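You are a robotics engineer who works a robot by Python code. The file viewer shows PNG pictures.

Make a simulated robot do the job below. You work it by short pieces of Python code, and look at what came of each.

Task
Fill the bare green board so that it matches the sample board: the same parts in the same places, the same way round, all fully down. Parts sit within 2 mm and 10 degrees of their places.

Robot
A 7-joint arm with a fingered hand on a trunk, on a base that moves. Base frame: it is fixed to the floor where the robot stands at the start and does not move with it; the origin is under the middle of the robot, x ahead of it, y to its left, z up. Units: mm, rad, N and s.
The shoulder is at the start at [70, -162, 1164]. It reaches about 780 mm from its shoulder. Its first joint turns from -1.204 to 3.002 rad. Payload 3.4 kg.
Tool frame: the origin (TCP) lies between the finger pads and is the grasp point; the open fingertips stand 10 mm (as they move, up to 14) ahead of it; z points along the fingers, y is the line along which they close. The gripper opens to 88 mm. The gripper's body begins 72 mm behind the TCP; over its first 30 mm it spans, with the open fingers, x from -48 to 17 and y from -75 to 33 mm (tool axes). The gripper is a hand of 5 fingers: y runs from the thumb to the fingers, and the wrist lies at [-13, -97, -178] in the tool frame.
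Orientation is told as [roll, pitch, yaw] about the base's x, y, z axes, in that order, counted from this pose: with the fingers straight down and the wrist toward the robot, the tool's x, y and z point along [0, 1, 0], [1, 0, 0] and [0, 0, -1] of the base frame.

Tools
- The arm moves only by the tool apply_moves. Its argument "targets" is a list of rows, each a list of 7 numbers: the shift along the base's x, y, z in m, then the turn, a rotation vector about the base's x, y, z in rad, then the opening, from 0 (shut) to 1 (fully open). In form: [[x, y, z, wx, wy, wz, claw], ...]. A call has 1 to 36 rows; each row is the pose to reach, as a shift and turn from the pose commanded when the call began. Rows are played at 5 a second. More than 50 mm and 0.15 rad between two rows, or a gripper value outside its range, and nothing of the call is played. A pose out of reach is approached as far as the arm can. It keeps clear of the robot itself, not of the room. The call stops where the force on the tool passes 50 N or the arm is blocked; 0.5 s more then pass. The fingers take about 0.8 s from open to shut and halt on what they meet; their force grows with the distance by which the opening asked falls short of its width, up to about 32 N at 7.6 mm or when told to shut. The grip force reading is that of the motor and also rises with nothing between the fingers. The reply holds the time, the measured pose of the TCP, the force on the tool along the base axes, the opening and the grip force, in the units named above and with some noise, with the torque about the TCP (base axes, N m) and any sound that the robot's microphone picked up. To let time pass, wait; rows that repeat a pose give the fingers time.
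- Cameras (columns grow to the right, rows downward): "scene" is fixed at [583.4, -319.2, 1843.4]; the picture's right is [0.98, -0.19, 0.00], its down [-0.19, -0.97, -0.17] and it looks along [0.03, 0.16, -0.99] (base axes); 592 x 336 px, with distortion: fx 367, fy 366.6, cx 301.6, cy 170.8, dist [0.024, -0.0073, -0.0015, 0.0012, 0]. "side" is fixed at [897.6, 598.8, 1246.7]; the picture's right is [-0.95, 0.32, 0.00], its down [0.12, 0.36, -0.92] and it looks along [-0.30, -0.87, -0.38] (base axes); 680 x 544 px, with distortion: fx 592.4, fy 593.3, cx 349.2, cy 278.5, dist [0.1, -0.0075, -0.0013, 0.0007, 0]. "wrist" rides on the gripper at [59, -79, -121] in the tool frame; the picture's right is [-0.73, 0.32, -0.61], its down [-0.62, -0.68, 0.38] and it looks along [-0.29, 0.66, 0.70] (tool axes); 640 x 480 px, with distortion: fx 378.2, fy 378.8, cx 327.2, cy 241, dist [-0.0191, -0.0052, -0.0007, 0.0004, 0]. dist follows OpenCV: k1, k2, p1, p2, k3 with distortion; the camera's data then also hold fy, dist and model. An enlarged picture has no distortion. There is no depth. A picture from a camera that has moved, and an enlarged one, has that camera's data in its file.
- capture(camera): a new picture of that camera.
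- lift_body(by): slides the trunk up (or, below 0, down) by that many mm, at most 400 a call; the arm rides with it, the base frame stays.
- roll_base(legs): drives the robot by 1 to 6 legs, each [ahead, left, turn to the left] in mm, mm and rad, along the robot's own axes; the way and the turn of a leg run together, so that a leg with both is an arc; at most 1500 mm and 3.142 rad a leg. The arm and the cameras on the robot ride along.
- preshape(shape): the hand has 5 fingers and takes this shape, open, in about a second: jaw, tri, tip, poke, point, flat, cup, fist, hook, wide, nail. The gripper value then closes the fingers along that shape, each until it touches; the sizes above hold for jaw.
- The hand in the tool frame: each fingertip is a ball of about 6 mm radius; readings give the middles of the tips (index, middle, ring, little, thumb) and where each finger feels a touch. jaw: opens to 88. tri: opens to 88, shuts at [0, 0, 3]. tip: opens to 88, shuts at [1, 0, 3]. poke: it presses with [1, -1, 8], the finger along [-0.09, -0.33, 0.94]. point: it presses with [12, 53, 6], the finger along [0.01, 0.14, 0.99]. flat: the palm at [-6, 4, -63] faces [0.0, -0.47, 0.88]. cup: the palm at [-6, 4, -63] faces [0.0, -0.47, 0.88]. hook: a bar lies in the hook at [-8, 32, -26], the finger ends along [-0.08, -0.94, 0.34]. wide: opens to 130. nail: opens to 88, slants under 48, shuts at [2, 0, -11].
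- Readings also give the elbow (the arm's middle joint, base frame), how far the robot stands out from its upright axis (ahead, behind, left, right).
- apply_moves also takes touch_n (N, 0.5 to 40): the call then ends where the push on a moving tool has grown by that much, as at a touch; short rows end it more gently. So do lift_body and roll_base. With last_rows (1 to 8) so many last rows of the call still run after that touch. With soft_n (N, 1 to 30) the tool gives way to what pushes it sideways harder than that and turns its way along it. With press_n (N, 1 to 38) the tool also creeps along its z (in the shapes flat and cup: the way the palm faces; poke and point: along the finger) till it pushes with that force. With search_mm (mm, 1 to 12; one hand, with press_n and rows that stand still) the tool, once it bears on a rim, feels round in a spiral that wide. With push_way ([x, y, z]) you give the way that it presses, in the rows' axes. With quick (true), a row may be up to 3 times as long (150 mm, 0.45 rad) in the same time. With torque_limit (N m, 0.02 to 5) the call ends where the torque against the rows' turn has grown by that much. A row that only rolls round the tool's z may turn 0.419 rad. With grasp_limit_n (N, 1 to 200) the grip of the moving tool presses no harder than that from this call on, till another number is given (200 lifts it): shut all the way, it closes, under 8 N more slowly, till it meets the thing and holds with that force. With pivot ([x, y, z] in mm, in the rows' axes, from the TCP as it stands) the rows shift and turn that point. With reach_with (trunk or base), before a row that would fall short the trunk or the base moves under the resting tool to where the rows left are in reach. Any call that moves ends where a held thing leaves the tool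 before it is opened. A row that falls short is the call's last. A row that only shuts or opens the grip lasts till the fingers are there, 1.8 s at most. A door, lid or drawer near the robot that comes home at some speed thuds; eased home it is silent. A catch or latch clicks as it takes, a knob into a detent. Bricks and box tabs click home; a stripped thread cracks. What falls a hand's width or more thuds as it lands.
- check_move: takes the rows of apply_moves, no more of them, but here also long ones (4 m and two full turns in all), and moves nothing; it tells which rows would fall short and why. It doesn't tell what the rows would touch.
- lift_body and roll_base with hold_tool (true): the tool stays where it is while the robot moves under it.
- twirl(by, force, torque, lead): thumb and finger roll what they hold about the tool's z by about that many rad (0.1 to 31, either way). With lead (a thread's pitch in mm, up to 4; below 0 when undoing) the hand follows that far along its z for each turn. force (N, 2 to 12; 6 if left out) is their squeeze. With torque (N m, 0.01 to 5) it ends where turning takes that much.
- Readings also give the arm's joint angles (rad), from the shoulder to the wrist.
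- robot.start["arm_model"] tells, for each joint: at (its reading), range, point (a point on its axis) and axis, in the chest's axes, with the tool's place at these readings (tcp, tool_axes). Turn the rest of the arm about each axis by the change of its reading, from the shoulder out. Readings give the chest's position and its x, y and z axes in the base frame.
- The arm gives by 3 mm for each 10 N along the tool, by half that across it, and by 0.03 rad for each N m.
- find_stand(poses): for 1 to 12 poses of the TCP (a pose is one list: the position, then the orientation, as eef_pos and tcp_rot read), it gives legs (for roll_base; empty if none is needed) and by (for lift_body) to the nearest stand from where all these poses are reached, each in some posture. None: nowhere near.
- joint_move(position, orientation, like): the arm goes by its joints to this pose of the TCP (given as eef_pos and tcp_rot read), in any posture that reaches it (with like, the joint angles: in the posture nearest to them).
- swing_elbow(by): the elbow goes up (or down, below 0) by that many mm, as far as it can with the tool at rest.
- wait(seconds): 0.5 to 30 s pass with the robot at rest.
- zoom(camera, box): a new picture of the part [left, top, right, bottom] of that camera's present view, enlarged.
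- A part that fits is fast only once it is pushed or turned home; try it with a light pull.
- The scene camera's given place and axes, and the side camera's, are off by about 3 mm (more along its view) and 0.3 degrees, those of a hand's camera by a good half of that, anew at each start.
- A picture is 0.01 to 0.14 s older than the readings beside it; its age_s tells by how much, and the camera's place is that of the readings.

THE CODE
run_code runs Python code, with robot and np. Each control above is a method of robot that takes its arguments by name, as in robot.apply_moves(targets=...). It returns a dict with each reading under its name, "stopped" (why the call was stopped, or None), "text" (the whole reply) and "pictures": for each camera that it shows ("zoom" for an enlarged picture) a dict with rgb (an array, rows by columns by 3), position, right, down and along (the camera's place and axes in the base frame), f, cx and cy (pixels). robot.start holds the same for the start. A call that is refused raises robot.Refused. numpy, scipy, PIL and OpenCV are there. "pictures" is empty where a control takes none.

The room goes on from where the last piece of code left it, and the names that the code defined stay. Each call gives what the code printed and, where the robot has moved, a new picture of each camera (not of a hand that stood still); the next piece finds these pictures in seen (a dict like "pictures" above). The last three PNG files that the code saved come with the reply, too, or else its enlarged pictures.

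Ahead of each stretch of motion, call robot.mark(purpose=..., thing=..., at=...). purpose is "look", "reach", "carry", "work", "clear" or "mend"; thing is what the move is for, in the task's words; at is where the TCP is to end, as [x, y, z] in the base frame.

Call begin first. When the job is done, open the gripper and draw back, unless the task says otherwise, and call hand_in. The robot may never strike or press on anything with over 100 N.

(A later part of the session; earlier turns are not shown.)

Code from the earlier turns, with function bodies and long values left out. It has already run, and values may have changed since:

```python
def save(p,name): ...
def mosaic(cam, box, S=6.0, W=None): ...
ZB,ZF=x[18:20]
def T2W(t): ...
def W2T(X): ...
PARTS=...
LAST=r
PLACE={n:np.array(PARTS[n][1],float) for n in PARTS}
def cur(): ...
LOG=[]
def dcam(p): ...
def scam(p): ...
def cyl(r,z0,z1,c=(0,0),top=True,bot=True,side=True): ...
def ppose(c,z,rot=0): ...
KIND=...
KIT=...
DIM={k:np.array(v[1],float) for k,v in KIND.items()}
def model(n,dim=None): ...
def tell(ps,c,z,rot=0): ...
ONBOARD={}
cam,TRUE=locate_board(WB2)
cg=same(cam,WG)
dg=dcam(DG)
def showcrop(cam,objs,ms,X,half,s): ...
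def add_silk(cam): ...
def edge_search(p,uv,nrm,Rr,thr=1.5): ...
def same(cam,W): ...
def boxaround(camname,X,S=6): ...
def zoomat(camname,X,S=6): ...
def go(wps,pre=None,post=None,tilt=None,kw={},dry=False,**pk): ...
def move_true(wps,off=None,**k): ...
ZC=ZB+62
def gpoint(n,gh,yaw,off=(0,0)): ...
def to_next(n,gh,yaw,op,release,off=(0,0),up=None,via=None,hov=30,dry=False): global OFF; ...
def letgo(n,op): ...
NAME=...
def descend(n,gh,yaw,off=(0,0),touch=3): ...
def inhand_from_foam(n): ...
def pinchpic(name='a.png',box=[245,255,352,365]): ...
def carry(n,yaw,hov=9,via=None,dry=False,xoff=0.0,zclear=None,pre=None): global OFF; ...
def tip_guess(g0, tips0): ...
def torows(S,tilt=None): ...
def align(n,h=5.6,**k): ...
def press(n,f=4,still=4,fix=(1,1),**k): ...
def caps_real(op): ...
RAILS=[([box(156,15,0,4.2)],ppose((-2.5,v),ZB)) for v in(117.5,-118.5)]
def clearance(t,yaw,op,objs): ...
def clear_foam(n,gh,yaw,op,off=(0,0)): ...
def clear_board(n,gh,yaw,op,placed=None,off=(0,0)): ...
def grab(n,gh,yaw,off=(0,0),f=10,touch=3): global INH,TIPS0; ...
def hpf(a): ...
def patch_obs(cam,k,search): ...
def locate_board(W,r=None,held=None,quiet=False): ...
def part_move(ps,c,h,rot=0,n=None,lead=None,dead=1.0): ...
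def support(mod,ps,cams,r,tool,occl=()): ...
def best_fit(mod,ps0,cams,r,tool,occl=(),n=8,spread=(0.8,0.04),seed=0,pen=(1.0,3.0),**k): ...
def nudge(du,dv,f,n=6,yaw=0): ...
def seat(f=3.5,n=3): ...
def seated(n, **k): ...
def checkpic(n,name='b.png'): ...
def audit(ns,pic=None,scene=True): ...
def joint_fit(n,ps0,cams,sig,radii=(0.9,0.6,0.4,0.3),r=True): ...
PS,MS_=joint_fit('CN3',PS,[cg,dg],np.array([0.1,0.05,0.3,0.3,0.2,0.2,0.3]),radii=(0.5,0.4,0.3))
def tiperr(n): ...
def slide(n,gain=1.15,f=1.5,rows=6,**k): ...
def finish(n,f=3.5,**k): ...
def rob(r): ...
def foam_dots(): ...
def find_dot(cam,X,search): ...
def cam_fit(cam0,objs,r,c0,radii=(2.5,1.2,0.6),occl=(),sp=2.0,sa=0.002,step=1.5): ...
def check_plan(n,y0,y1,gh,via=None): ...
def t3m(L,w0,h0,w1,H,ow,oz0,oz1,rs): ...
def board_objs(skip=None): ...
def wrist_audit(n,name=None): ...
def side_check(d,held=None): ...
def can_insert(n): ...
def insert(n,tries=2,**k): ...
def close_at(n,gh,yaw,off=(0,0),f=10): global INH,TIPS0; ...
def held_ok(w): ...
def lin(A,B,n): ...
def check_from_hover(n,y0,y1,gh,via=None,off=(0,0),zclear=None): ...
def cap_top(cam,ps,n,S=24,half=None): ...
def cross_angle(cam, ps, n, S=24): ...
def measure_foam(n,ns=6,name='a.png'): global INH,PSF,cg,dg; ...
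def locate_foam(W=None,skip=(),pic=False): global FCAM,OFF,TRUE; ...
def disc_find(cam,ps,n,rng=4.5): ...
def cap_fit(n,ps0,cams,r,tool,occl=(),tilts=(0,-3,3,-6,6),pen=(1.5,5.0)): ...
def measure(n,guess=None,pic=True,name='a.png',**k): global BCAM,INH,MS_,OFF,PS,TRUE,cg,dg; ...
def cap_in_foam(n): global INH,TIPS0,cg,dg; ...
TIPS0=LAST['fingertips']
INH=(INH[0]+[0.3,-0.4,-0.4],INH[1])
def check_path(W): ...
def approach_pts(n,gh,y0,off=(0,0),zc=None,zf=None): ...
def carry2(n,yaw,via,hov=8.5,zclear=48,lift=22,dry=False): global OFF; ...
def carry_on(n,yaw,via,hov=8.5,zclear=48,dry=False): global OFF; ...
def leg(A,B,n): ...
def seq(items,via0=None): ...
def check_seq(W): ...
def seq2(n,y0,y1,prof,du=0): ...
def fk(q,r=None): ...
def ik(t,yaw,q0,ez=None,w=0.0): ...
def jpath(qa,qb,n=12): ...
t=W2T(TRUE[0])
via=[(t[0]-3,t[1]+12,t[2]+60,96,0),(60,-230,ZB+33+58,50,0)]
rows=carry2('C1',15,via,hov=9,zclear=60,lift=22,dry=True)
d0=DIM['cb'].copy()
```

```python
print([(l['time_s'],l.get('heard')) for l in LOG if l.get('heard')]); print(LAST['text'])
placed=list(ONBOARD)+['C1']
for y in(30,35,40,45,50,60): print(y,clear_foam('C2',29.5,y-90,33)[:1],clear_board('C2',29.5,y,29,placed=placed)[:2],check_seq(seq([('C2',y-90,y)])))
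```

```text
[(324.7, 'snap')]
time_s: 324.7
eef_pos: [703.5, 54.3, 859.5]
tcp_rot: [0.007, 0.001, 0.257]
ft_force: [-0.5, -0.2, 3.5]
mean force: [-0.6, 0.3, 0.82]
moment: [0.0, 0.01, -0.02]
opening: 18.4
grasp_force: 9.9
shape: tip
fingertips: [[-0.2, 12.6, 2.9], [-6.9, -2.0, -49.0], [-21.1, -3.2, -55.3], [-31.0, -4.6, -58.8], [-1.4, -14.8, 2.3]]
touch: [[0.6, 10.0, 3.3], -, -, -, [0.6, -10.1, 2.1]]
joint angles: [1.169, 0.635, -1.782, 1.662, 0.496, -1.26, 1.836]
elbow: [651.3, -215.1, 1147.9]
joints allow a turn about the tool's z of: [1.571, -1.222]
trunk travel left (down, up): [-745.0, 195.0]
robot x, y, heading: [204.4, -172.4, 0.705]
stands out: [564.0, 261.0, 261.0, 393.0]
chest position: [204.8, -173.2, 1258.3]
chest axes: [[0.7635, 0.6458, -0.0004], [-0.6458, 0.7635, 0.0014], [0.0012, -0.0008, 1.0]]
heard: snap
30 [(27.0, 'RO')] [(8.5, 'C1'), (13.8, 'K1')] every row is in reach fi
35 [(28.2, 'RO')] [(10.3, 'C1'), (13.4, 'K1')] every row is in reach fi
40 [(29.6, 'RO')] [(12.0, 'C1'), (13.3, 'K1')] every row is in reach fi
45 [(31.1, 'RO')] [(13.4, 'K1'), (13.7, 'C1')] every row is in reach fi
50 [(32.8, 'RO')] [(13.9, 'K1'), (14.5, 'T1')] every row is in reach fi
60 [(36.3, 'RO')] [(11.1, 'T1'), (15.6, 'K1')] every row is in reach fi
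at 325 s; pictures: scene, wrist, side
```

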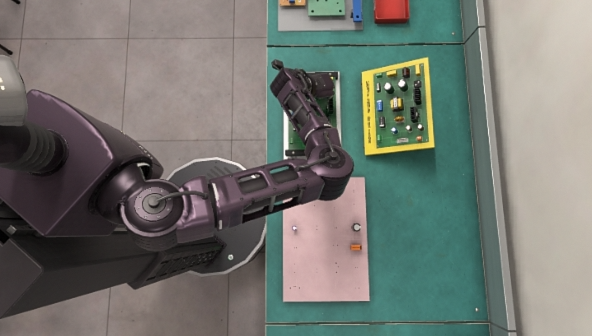

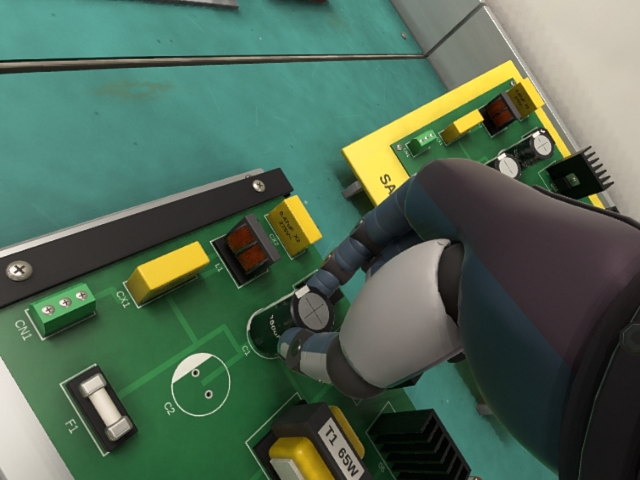

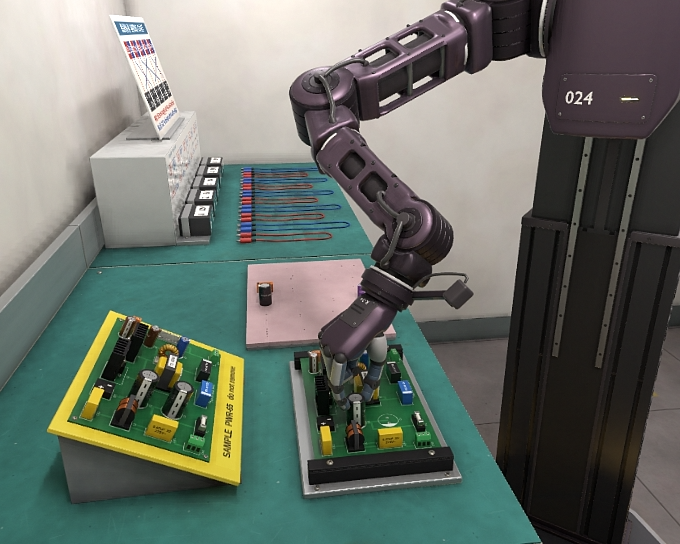

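```python
rows=to_next('C2',29,-42,33,29,up=ZC+12,dry=True)
if rows:
    letgo('C1',29)
    r=to_next('C2',29,-42,33,29,up=ZC+12)
    if r: print(check_from_hover('C2',-42,48,29)); audit(['C1','D5','CX1','C8'],'a.png')
```

```text
ok 13
t 326.1 stop: None | T [ 16.16  48.71 857.7 ] yaw 14.73 rp [0.007, 0.001] F [-0.2, 0.2, 0.0] open 30.2 grip 0.1 idx [0.0, 19.8, 3.2] th [-0.3, -21.5, 2.5] q [1.17, 0.63, -1.78, 1.66, 0.49, -1.26, 1.84]
     mean force : [-0.74, -0.08, 0.87]
     joints allow a turn about the tool's z of : [1.571, -1.222]
13 rows
t 329.9 stop: None | T [ 110.53 -330.49  874.  ] yaw -41.88 rp [0.001, -0.002] F [1.2, -0.1, 0.6] open 33.5 grip 0.1 idx [-0.7, 21.5, 2.7] th [0.1, -21.7, 2.6] q [1.31, 1.5, -2.14, 2.02, 0.55, -1.29, 2.42]
     joints allow a turn about the tool's z of : [1.047, -3.316]
foam fit [ 0.39 -1.36  0.9   0.78  1.79  1.5 ] res 0.15 (257, 10) [377, 377] | true tool [ 112.36 -329.64  873.59] rpy [  0.02  -0.01 -41.8 ] true-read [ 1.83  0.84 -0.41]
(19, 'every row is in reach\nfingerti')
C1 off [-0.02 -0.15 -0.14] deg [-0.1 -0.   0.1] score 400 sd [0.03 0.06 0.04]
D5 off [ 0.29  0.55 -0.33] deg [ 1.2 -0.  -0.1] score 403 sd [0.05 0.09 0.05]
CX1 off [-0.27 -0.25  0.21] deg [-1.9 -0.1  0.1] score 417 sd [0.02 0.04 0.03]
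C8 off [-0.02  0.3  -0.04] deg [ 1.2 -0.1  0. ] score 234 sd [0.04 0.07 0.05]
at 330 s; pictures: scene, wrist, side, f.png, a.png
```

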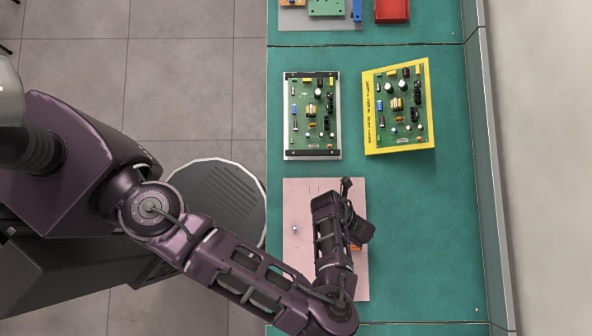

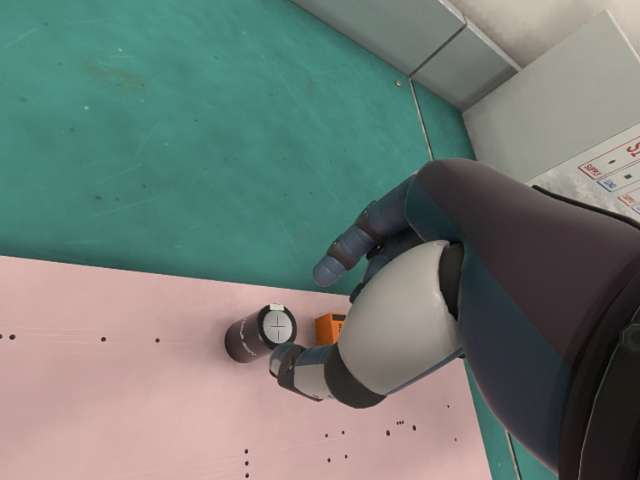

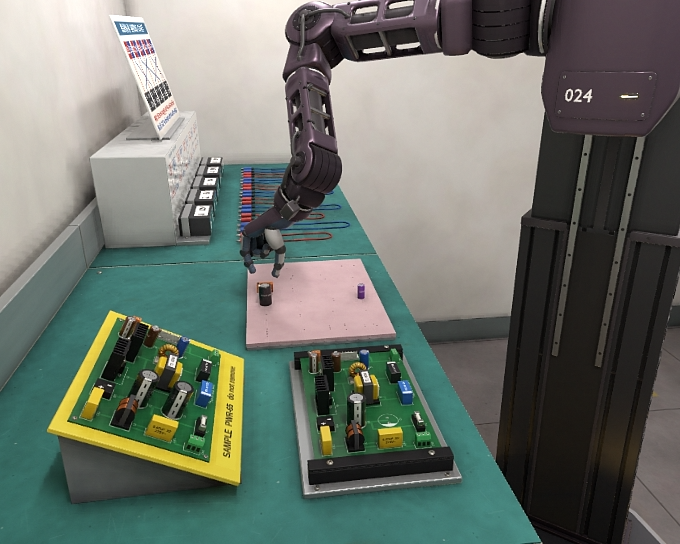

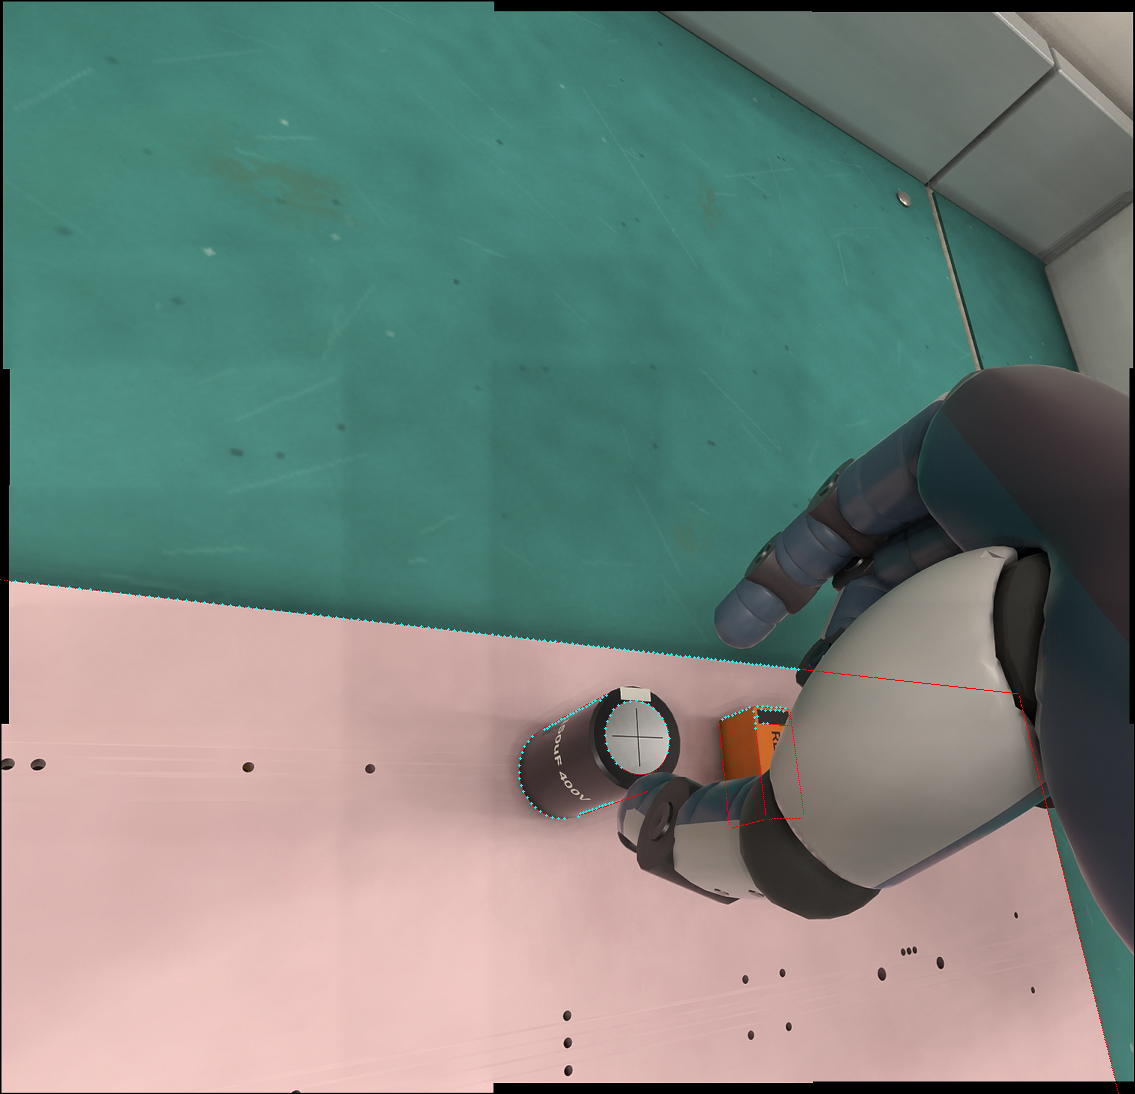

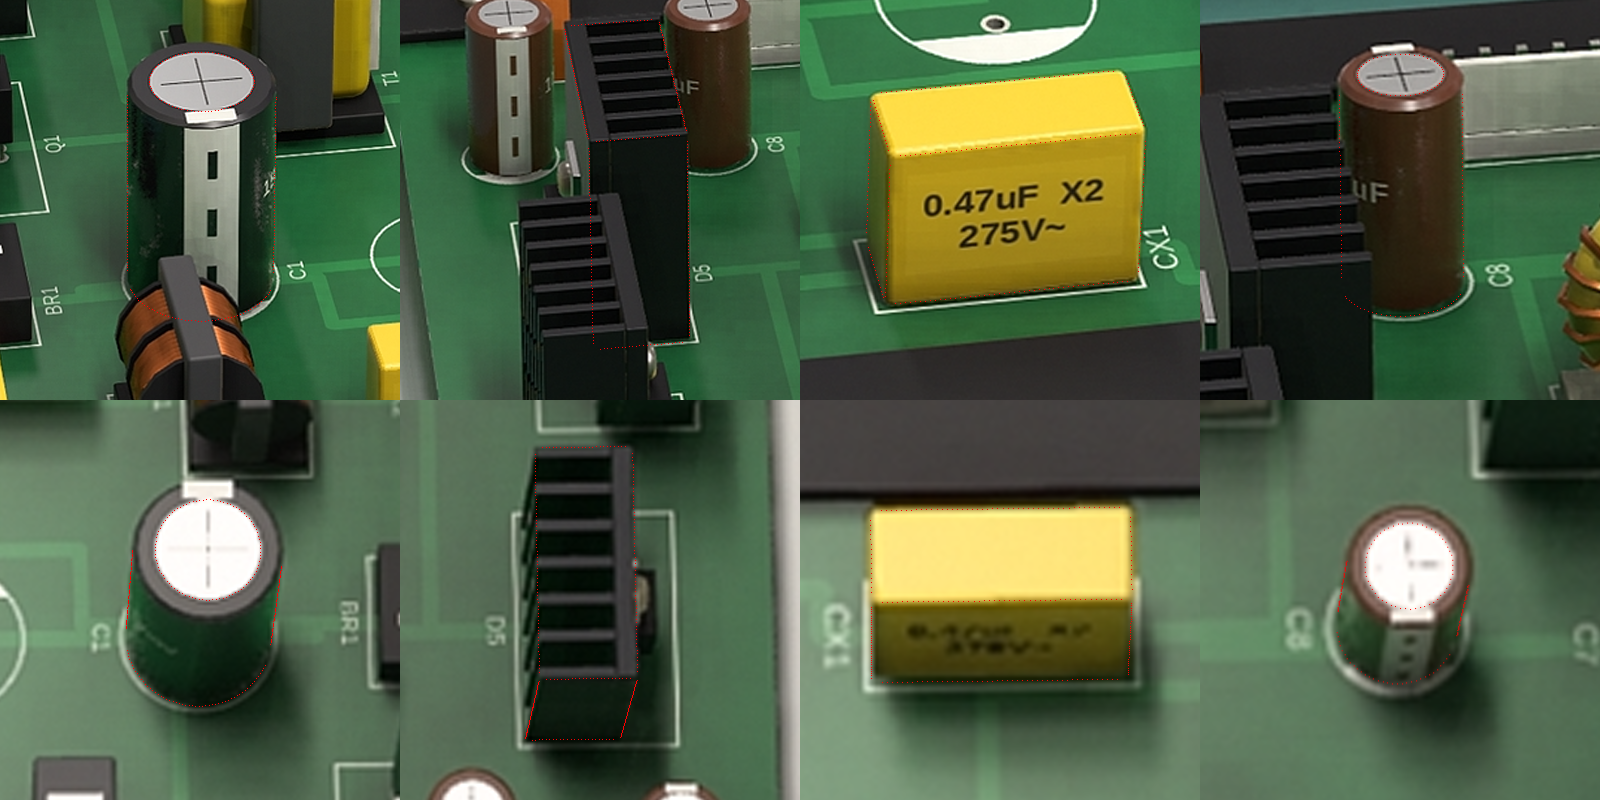

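```python
ok=grab('C2',29,-42); print(ok, held_ok(21.2), LAST.get('touch'), INH[0])
if ok: cap_in_foam('C2')
```

```text
5 rows
t 331.6 stop: None | T [ 109.37 -331.4   844.3 ] yaw -41.88 rp [-0.003, 0.004] F [0.8, 0.0, -1.1] open 33.5 grip 0.1 idx [-0.7, 21.5, 2.7] th [0.1, -21.7, 2.6] q [1.24, 1.43, -2.16, 1.93, 0.52, -1.22, 2.49]
     joints allow a turn about the tool's z of : [1.047, -1.571]
foam fit [ 1.12 -0.14 -0.11  1.59  2.74  0.93] res 0.25 (190, 9) [298, 298] | true tool [ 112.05 -330.34  843.56] rpy [ -0.21   0.41 -41.83] true-read [ 2.68  1.07 -0.74]
grasp error in tool axes [-0.66  0.45 -0.4 ]
t 333.4 stop: None | T [ 109.43 -331.7   844.4 ] yaw -42.0 rp [-0.001, 0.006] F [0.9, 0.3, 0.1] open 18.2 grip 10.0 idx [0.3, 13.5, 2.8] th [0.2, -15.3, 1.6] q [1.24, 1.43, -2.16, 1.93, 0.52, -1.22, 2.49]
     mean force : [0.12, 0.03, 0.19]
     touch : [[0.2, 10.2, 3.5], None, None, None, [-0.1, -12.4, 1.8]]
     joints allow a turn about the tool's z of : [1.047, -1.571]
True True [[0.2, 10.2, 3.5], None, None, None, [-0.1, -12.4, 1.8]] [ 0.773 -0.626 32.403]
foam fit [ 0.18  0.19 -0.21 -2.21  2.95  2.3 ] res 0.12 (118, 9) [226, 226] | true tool [ 112.16 -330.65  843.6 ] rpy [ -0.26   0.38 -41.87] true-read [ 2.73  1.04 -0.8 ]
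  disc [-1.1  0.2] 49 cross 2.4 -106
283 [-0.4   0.17  0.16] [-0.4 -0.8  2.4] 0.49 in hand [ 0.95 -1.32 32.29] at pinch [ 0.74 -1.97  3.01]
at 333 s; pictures: scene, wrist, side, a.png
```

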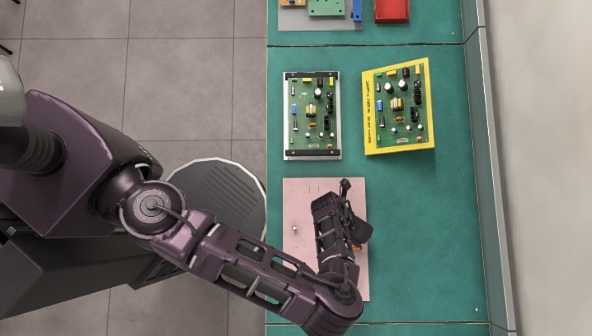

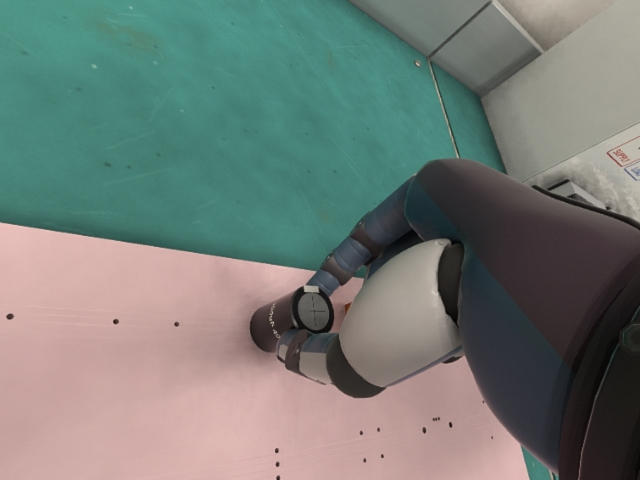

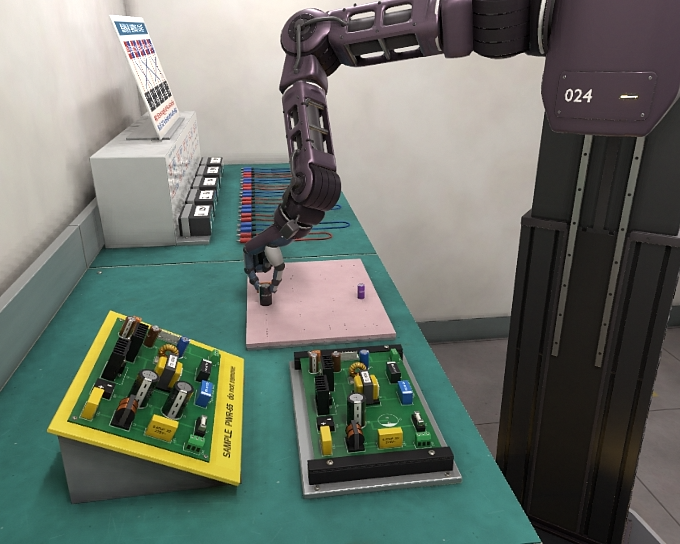

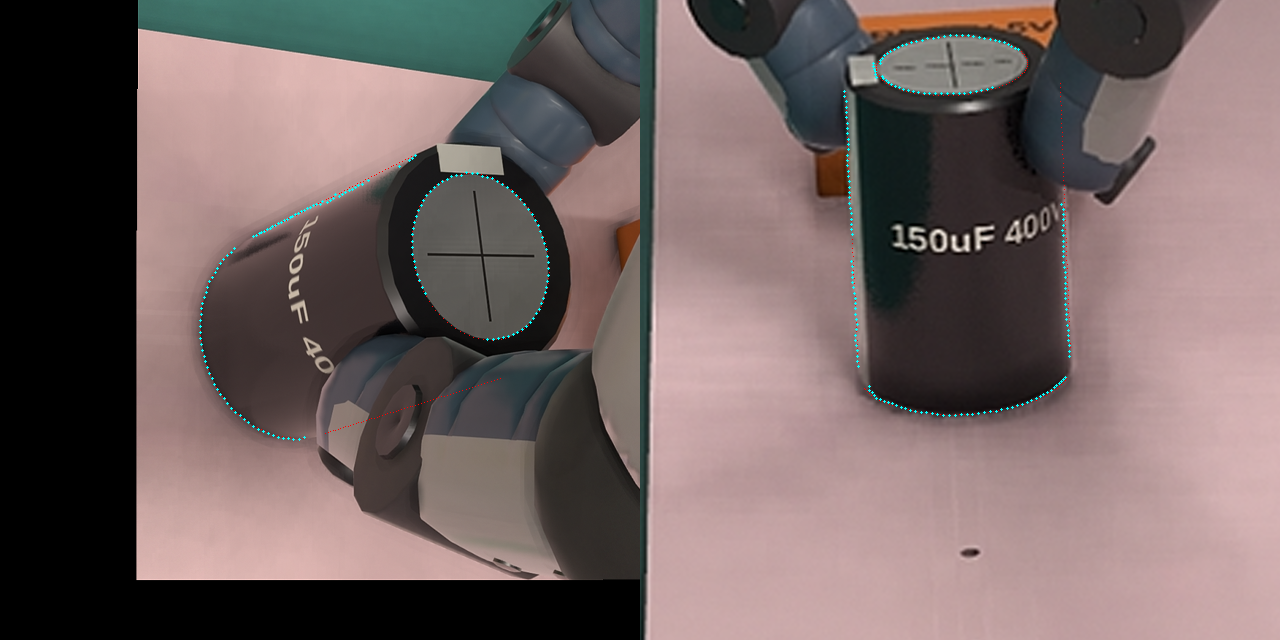

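```python
t=W2T(TRUE[0]); via=[(t[0]-6,t[1]+16,t[2]+60,-34,0),(45,-140,ZB+32+58,5,0)]
rows=carry2('C2',46,via,hov=9,zclear=60,lift=22,dry=True)
if rows:
    r=carry2('C2',46,via,hov=9,zclear=60,lift=22)
    if r and abs(cur()[0][1]-48)<10: measure('C2',tip_guess(INH,TIPS0)); print(tiperr('C2'))
```

```text
ok 17
17 rows
t 337.9 stop: None | T [-22.95  46.99 866.8 ] yaw 45.72 rp [0.003, -0.007] F [-0.7, -0.4, -0.1] open 17.8 grip 9.5 idx [0.3, 13.5, 2.8] th [0.2, -15.3, 1.6] q [1.36, 0.69, -2.08, 1.81, 0.41, -0.9, 1.65]
     touch : [[0.2, 9.5, 3.2], None, None, None, [0.7, -12.0, 1.7]]
     joints allow a turn about the tool's z of : [2.269, -0.873]
board fit 0 + 13 res 0.02 | true tool [-22.42  48.8  865.29] rpy [ 0.15 -0.37 45.87] true-read [ 0.53  1.81 -1.51]
  disc [0.2 0.2] 82 cross 0.0 -165
  fit 243 off [ 0.37 -0.03  7.93] deg [ 1.3 -0.3  0.2] res 0.49
  fit 242 off [ 0.37 -0.03  7.93] deg [ 1.3 -0.3  0.2] res 0.48
  fit 242 off [ 0.37 -0.03  7.94] deg [ 1.3 -0.3  0.2] res 0.49
  in hand [ 1.04 -1.24 32.72] at pinch [ 0.86 -1.67  3.  ]
(array([0.387, 0.064]), np.float64(7.934263807379239), np.float64(0.184695679956488))
at 338 s; pictures: scene, wrist, side, a.png
```

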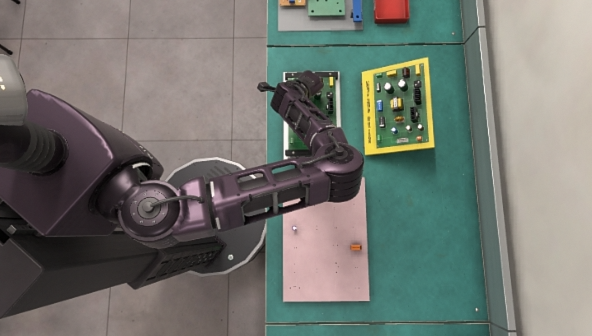

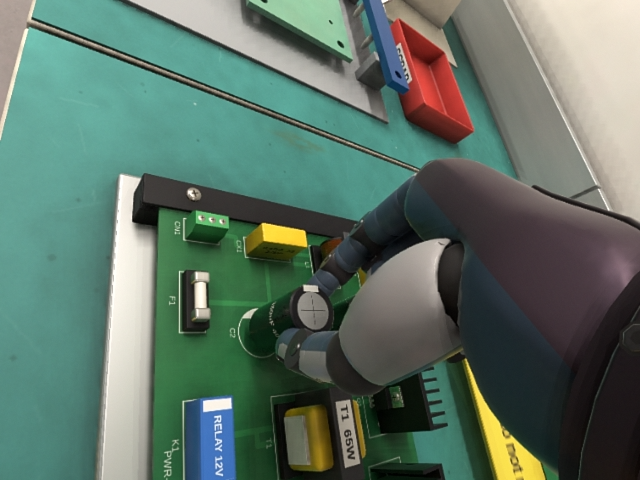

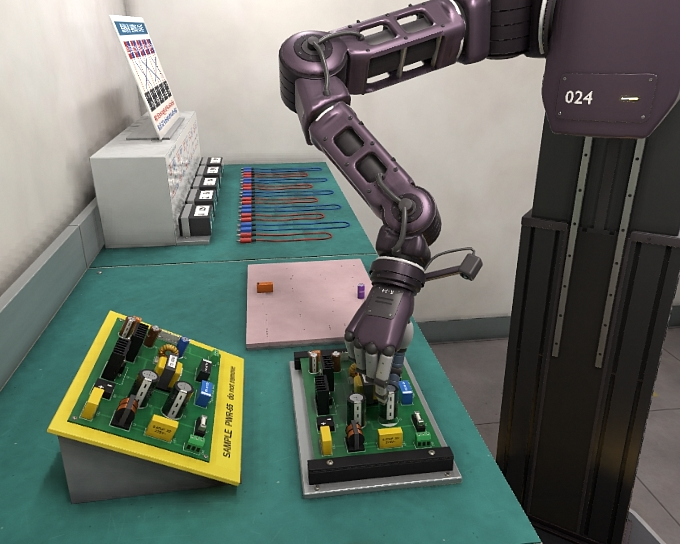

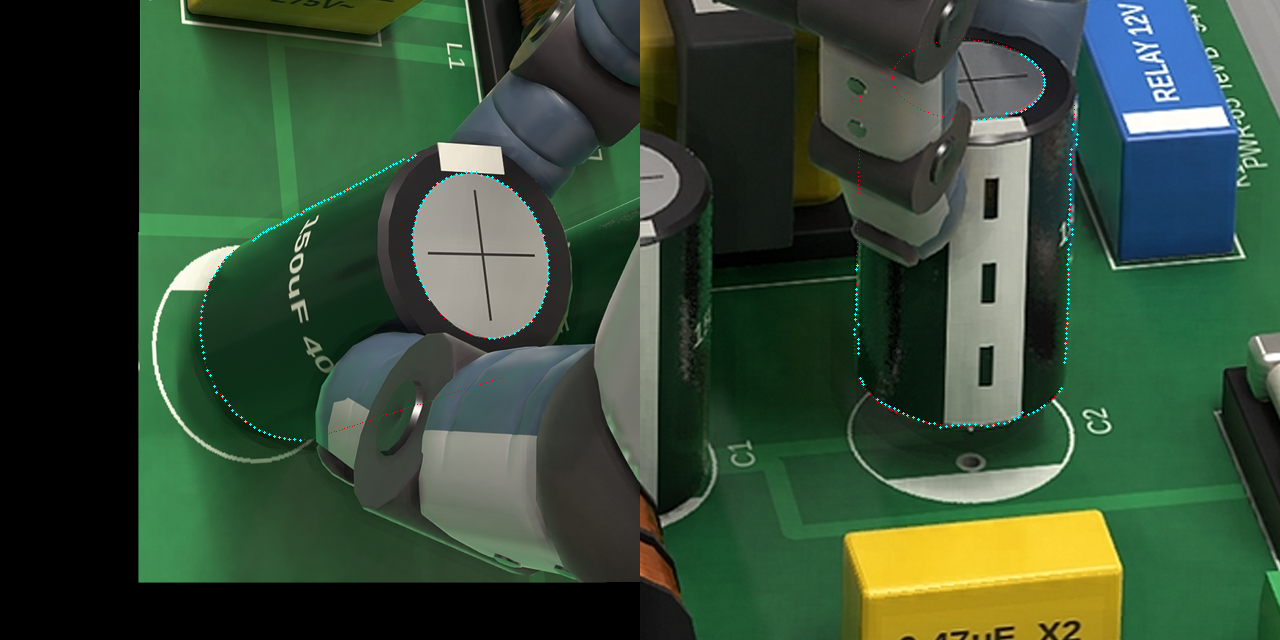

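```python
if can_insert('C2'): print(insert('C2'), tiperr('C2'))
```

```text
t 338.5 stop: None | T [-23.62  47.88 863.  ] yaw 45.72 rp [0.003, -0.007] F [0.1, 1.2, -0.3] open 17.8 grip 9.6 idx [0.3, 13.5, 2.8] th [0.2, -15.3, 1.6] q [1.35, 0.69, -2.07, 1.8, 0.41, -0.9, 1.66]
     touch : [[-0.4, 9.9, 3.6], None, None, None, [0.2, -11.8, 1.8]]
     joints allow a turn about the tool's z of : [2.094, -0.873]
board fit 0 + 13 res 0.02 | true tool [-22.92  48.72 862.54] rpy [ 0.14 -0.36 45.88] true-read [ 0.7   0.84 -0.46]
  disc [-0.2  0.1] 87 cross -0.0 -173
  fit 216 off [-0.17 -0.15  5.36] deg [ 1.3 -0.4  0.2] res 0.58
  fit 214 off [-0.16 -0.13  5.32] deg [ 1.3 -0.4  0.2] res 0.52
  fit 213 off [-0.16 -0.13  5.31] deg [ 1.3 -0.4  0.2] res 0.51
  in hand [ 1.06 -1.29 32.54] at pinch [ 0.93 -1.76  3.  ]
t 339.9 stop: None | T [-23.59  48.3  857.7 ] yaw 45.72 rp [0.003, -0.007] F [1.0, 1.2, 3.3] open 17.8 grip 9.9 idx [0.3, 13.5, 2.8] th [0.3, -16.3, 1.9] q [1.33, 0.68, -2.07, 1.79, 0.39, -0.89, 1.66]
     mean force : [0.33, 0.01, 0.16]
     touch : [[0.3, 9.9, 3.6], None, None, None, [-0.4, -12.0, 1.4]]
     joints allow a turn about the tool's z of : [2.094, -2.443]
     heard : snap
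board fit 0 + 12 res 0.02 | true tool [-22.78  48.97 856.79] rpy [ 0.15 -0.4  45.87] true-read [ 0.81  0.67 -0.91]
  disc [ 0.1 -0.4] 86 cross 0.1 -169
  fit 226 off [ 0.03 -0.33  0.13] deg [ 0.4 -0.5  0.3] res 0.63
  fit 225 off [ 0.04 -0.32  0.13] deg [ 0.4 -0.5  0.5] res 0.61
  fit 225 off [ 0.02 -0.3   0.13] deg [ 0.4 -0.5  0.5] res 0.61
  in hand [ 0.76 -1.63 32.02] at pinch [ 0.93 -1.74  3.  ]
True (array([ 0.071, -0.296]), np.float64(0.13370019680132827), np.float64(0.2636978597465418))
at 340 s; pictures: scene, wrist, side, a.png
```

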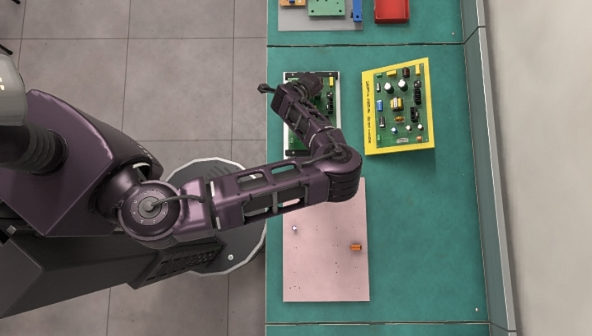

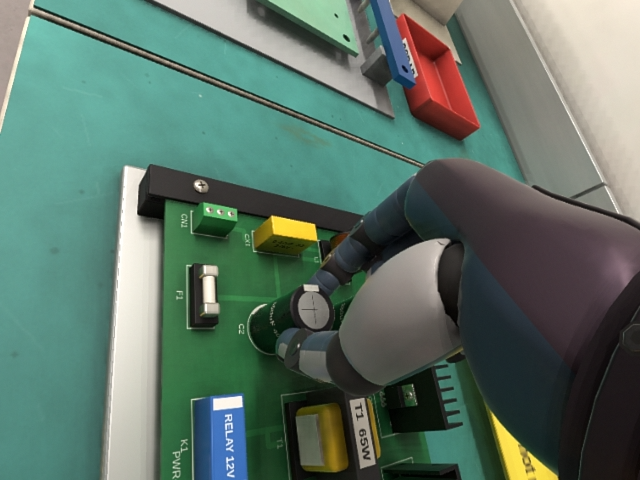

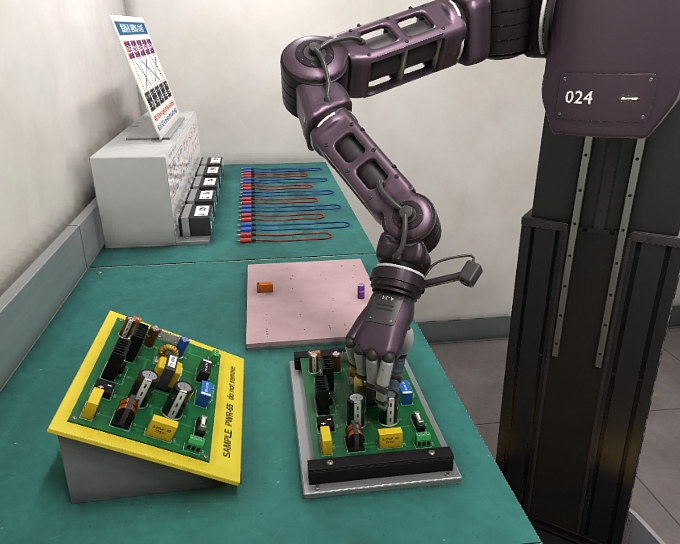

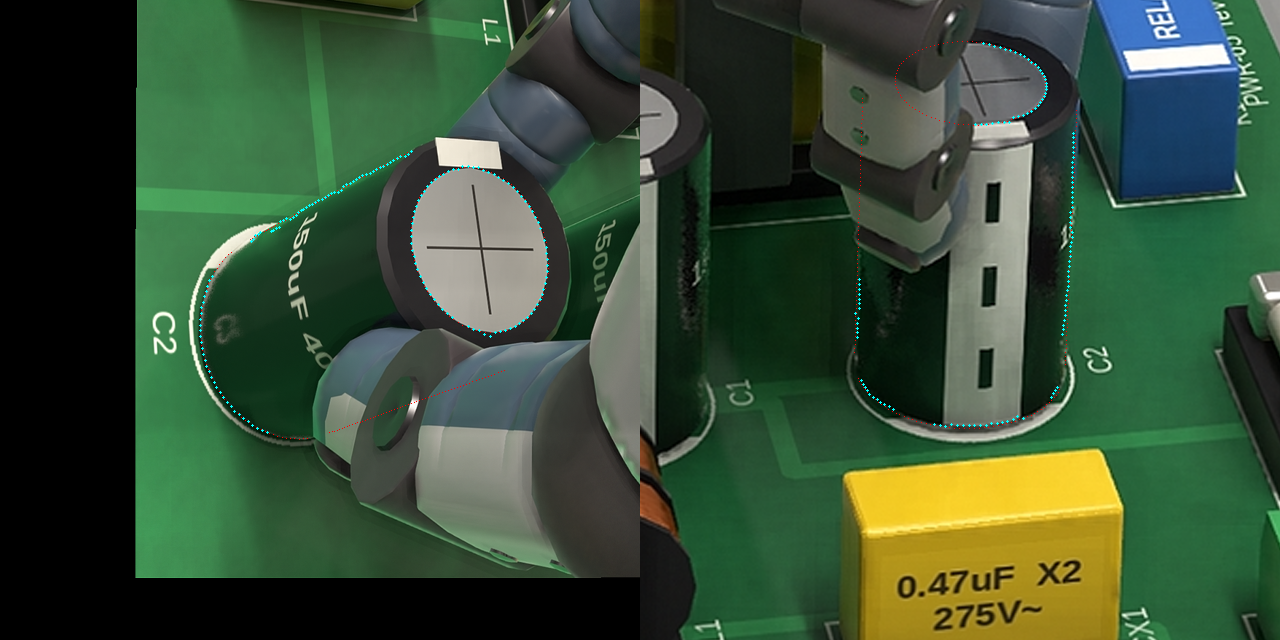

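```python
t=W2T(TRUE[0]); y=cur()[1]; end=(-15,-190,ZB+115,58,45)
W=[(t[0],t[1],ZC+18,y,30),end]
if move_true(W,smooth=12,dry=True):
    letgo('C2',30)
    robot.mark(purpose='clear',thing=NAME['C2'],at=T2W(end[:3]).round(1).tolist())
    r=move_true(W,smooth=12)
A=mosaic('scene',[270,55,445,170],S=6); B=mosaic('side',[40,290,470,505],S=4)
save(A['rgb'],'a.png'); save(B['rgb'],'b.png')
```

```text
ok 10
t 341.2 stop: None | T [-23.15  47.56 856.8 ] yaw 45.72 rp [0.003, -0.007] F [0.2, -0.2, -1.1] open 31.5 grip 0.2 idx [-0.2, 21.5, 3.0] th [-0.5, -21.5, 2.2] q [1.33, 0.68, -2.07, 1.78, 0.39, -0.88, 1.66]
     mean force : [-0.19, 0.13, 0.87]
     joints allow a turn about the tool's z of : [2.094, -2.443]
10 rows
t 344.2 stop: None | T [ -16.59 -193.15  938.  ] yaw 58.04 rp [-0.008, -0.004] F [-0.3, -0.3, 0.0] open 44.2 grip 0.0 idx [-0.2, 28.7, 3.3] th [-0.6, -29.0, 1.5] q [1.5, 1.67, -2.17, 2.39, 0.49, -0.62, 0.89]
     joints allow a turn about the tool's z of : [0.524, -0.175]
at 344 s; pictures: scene, wrist, side, a.png, b.png
```

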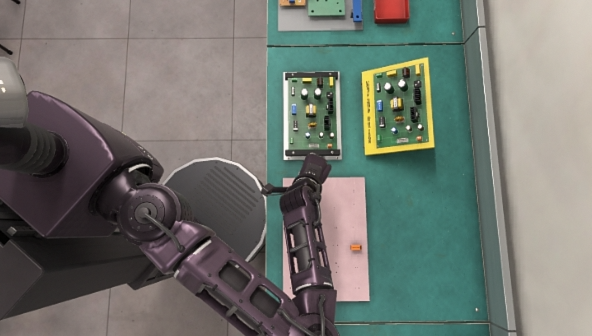

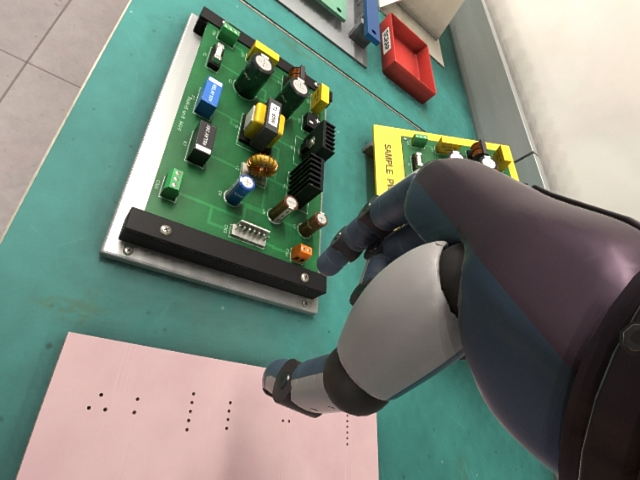

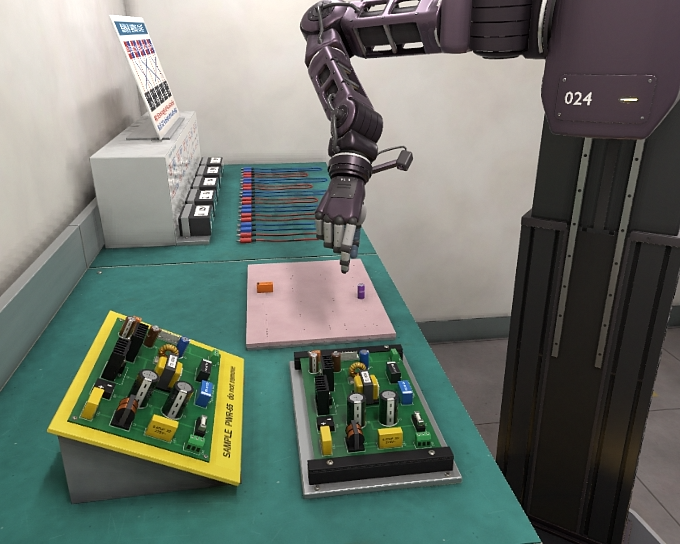

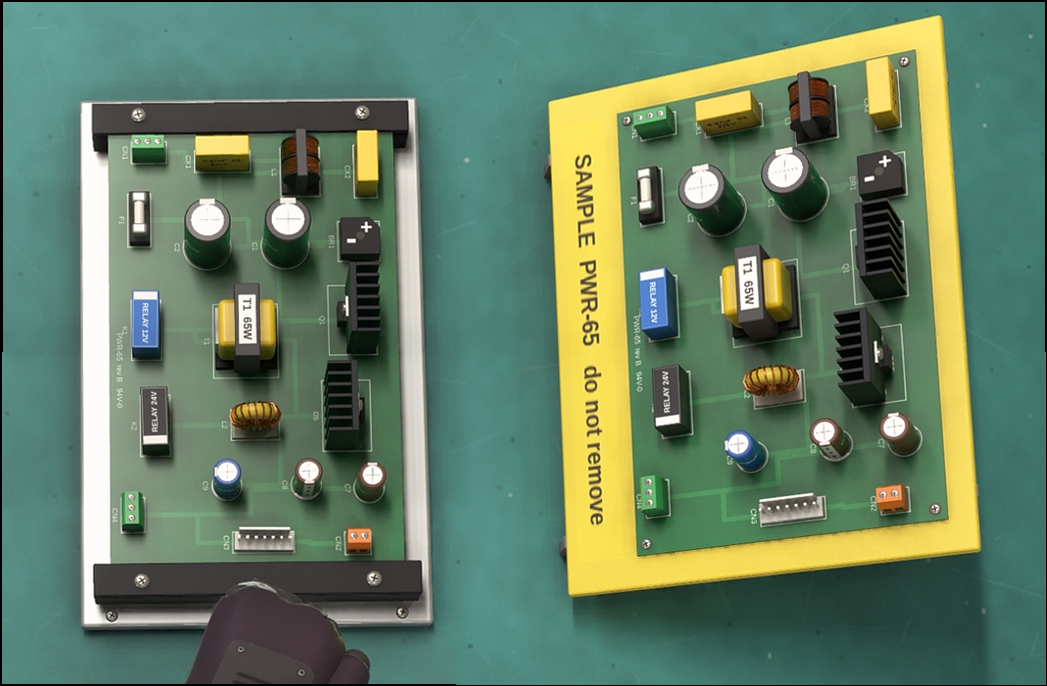

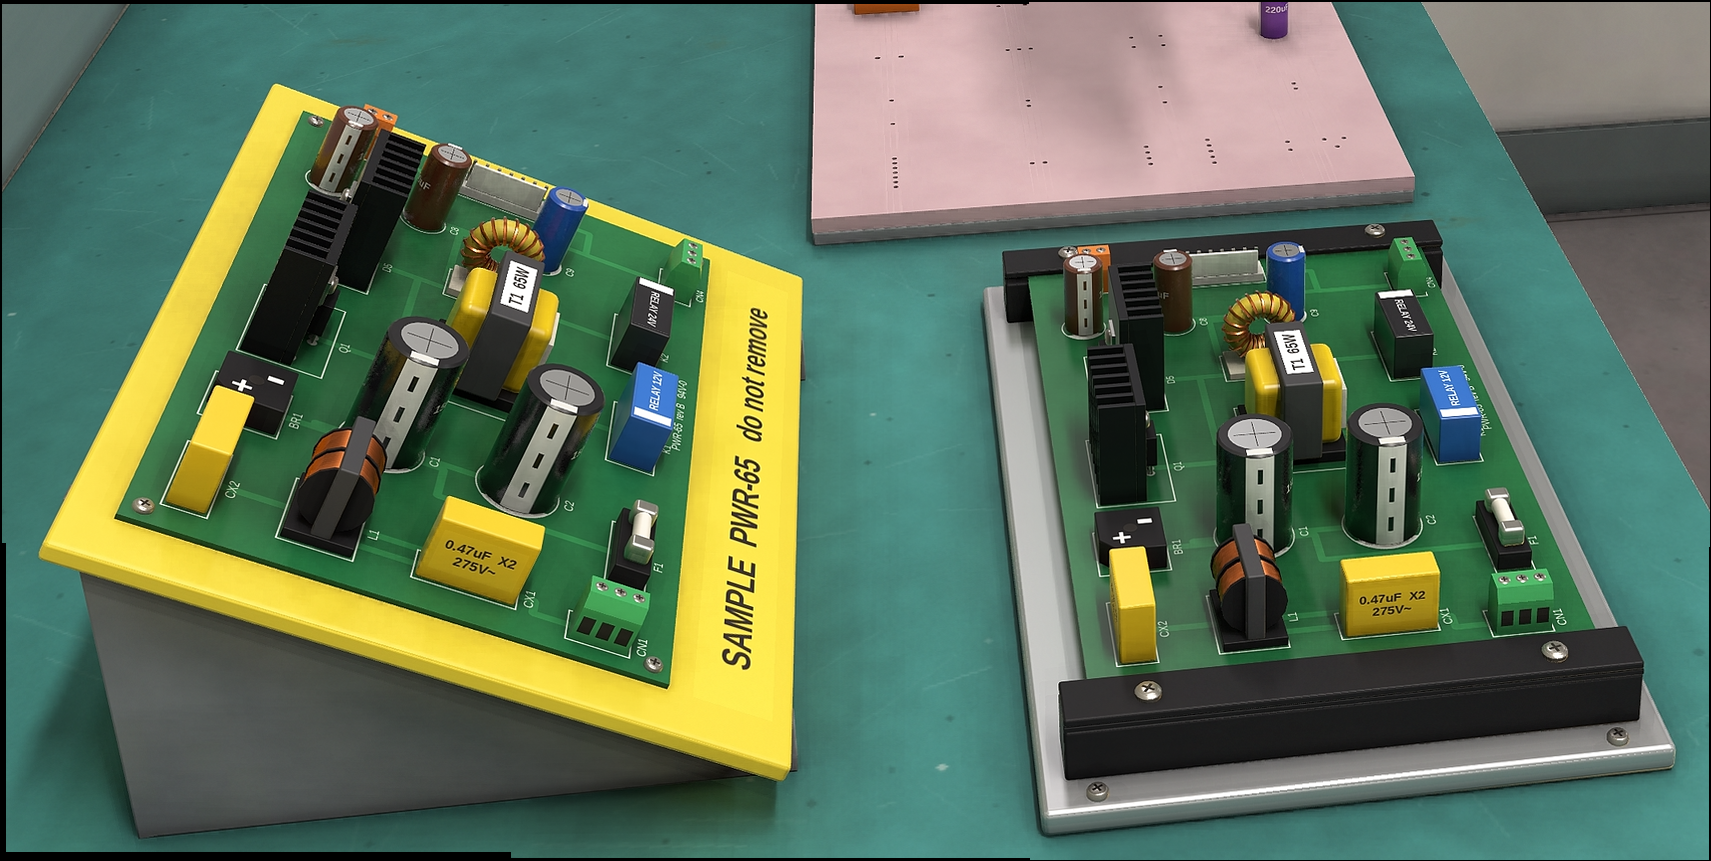

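```python
W=mosaic('wrist',[120,0,360,290],S=6); cam,TRUE=locate_board(mosaic('wrist',[0,0,520,480],S=3.2),held=None); BCAM=cam; Wc=same(cam,W)
save(W['rgb'],'b.png'); RES={}
for n in PARTS:
    X=T2W([*PLACE[n],ZB+PARTS[n][3]*0.4]); cams=[Wc,dcam(zoomat('side',X)),scam(zoomat('scene',X))]; ps0=ppose(PLACE[n],ZB,PARTS[n][2])
    out=best_fit(model(n),ps0,cams,None,None,occl=[(model(k),ppose(PLACE[k],ZB,PARTS[k][2])) for k in ONBOARD if k!=n]+RAILS,n=4,spread=(0.4,0.01),pen=(1.5,4))
    e,a=tell(out[0][1],PLACE[n],ZB,PARTS[n][2]); RES[n]=(out[0][1],cams)
    ex=''
    if KIT[n][0] in('cs','cb'): ex='cross %.1f'%cross_angle(Wc,out[0][1],n)[0]
    print(n,'off',e.round(2),'deg',a.round(1),'score',round(out[0][0]),ex)
```

```text
board fit 0 + 35 res 0.02 | true tool [ -14.15 -191.1   936.96] rpy [-0.47 -0.15 58.23] true-read [ 2.44  2.06 -1.04]
BR1 off [0.38 0.   0.18] deg [ 0.1  0.4 -0.3] score 342 
F1 off [ 0.49 -0.27 -0.03] deg [ 0.  -2.7  0.1] score 333 
CN3 off [ 0.22 -0.24  0.3 ] deg [-1.1  0.1 -0.8] score 609 
CN1 off [-0.2  -0.1   0.04] deg [ 0.8 -0.1 -0. ] score 558 
CN2 off [-0.38  0.04  0.  ] deg [-0.6  0.5  0.1] score 263 
CN4 off [-0.23  0.13  0.06] deg [0.1 0.  0.4] score 597 
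K1 off [-0.12  0.09  0.16] deg [-0.2  0.4 -1.1] score 681 
K2 off [0.03 0.13 0.02] deg [-0.1 -0.3  0.9] score 731 
CX1 off [-0.2   0.01  0.33] deg [-1.5 -0.1 -0.3] score 570 
CX2 off [-0.07  0.33  0.42] deg [ 0.2 -0.6 -0.6] score 518 
L1 off [-0.16  0.36  0.36] deg [-0.3 -0.1  1.3] score 562 
C7 off [-0.13 -0.16  0.14] deg [ 0.5 -0.3  0.4] score 375 cross -0.9
C8 off [0.02 0.04 0.08] deg [ 0.4 -0.   0.2] score 343 cross 1.6
C9 off [-0.05  0.26  0.06] deg [ 0.6 -0.1 -0.3] score 350 cross -0.0
L2 off [-0.27 -0.12  0.21] deg [-0.2  0.4  2.4] score 158 
T1 off [0.31 0.23 0.29] deg [-0.2 -0.1 -0.2] score 866 
D5 off [ 0.4  -0.03  0.08] deg [ 0.1 -0.1  0.1] score 649 
Q1 off [-0.25 -0.28  0.18] deg [-0.1 -0.   0. ] score 650 
C1 off [-0.02 -0.13 -0.05] deg [-0.2  0.  -0.1] score 540 cross -0.6
C2 off [ 0.03 -0.15 -0.04] deg [-0.3  0.   0.1] score 593 cross 0.0
at 344 s; pictures: b.png
```

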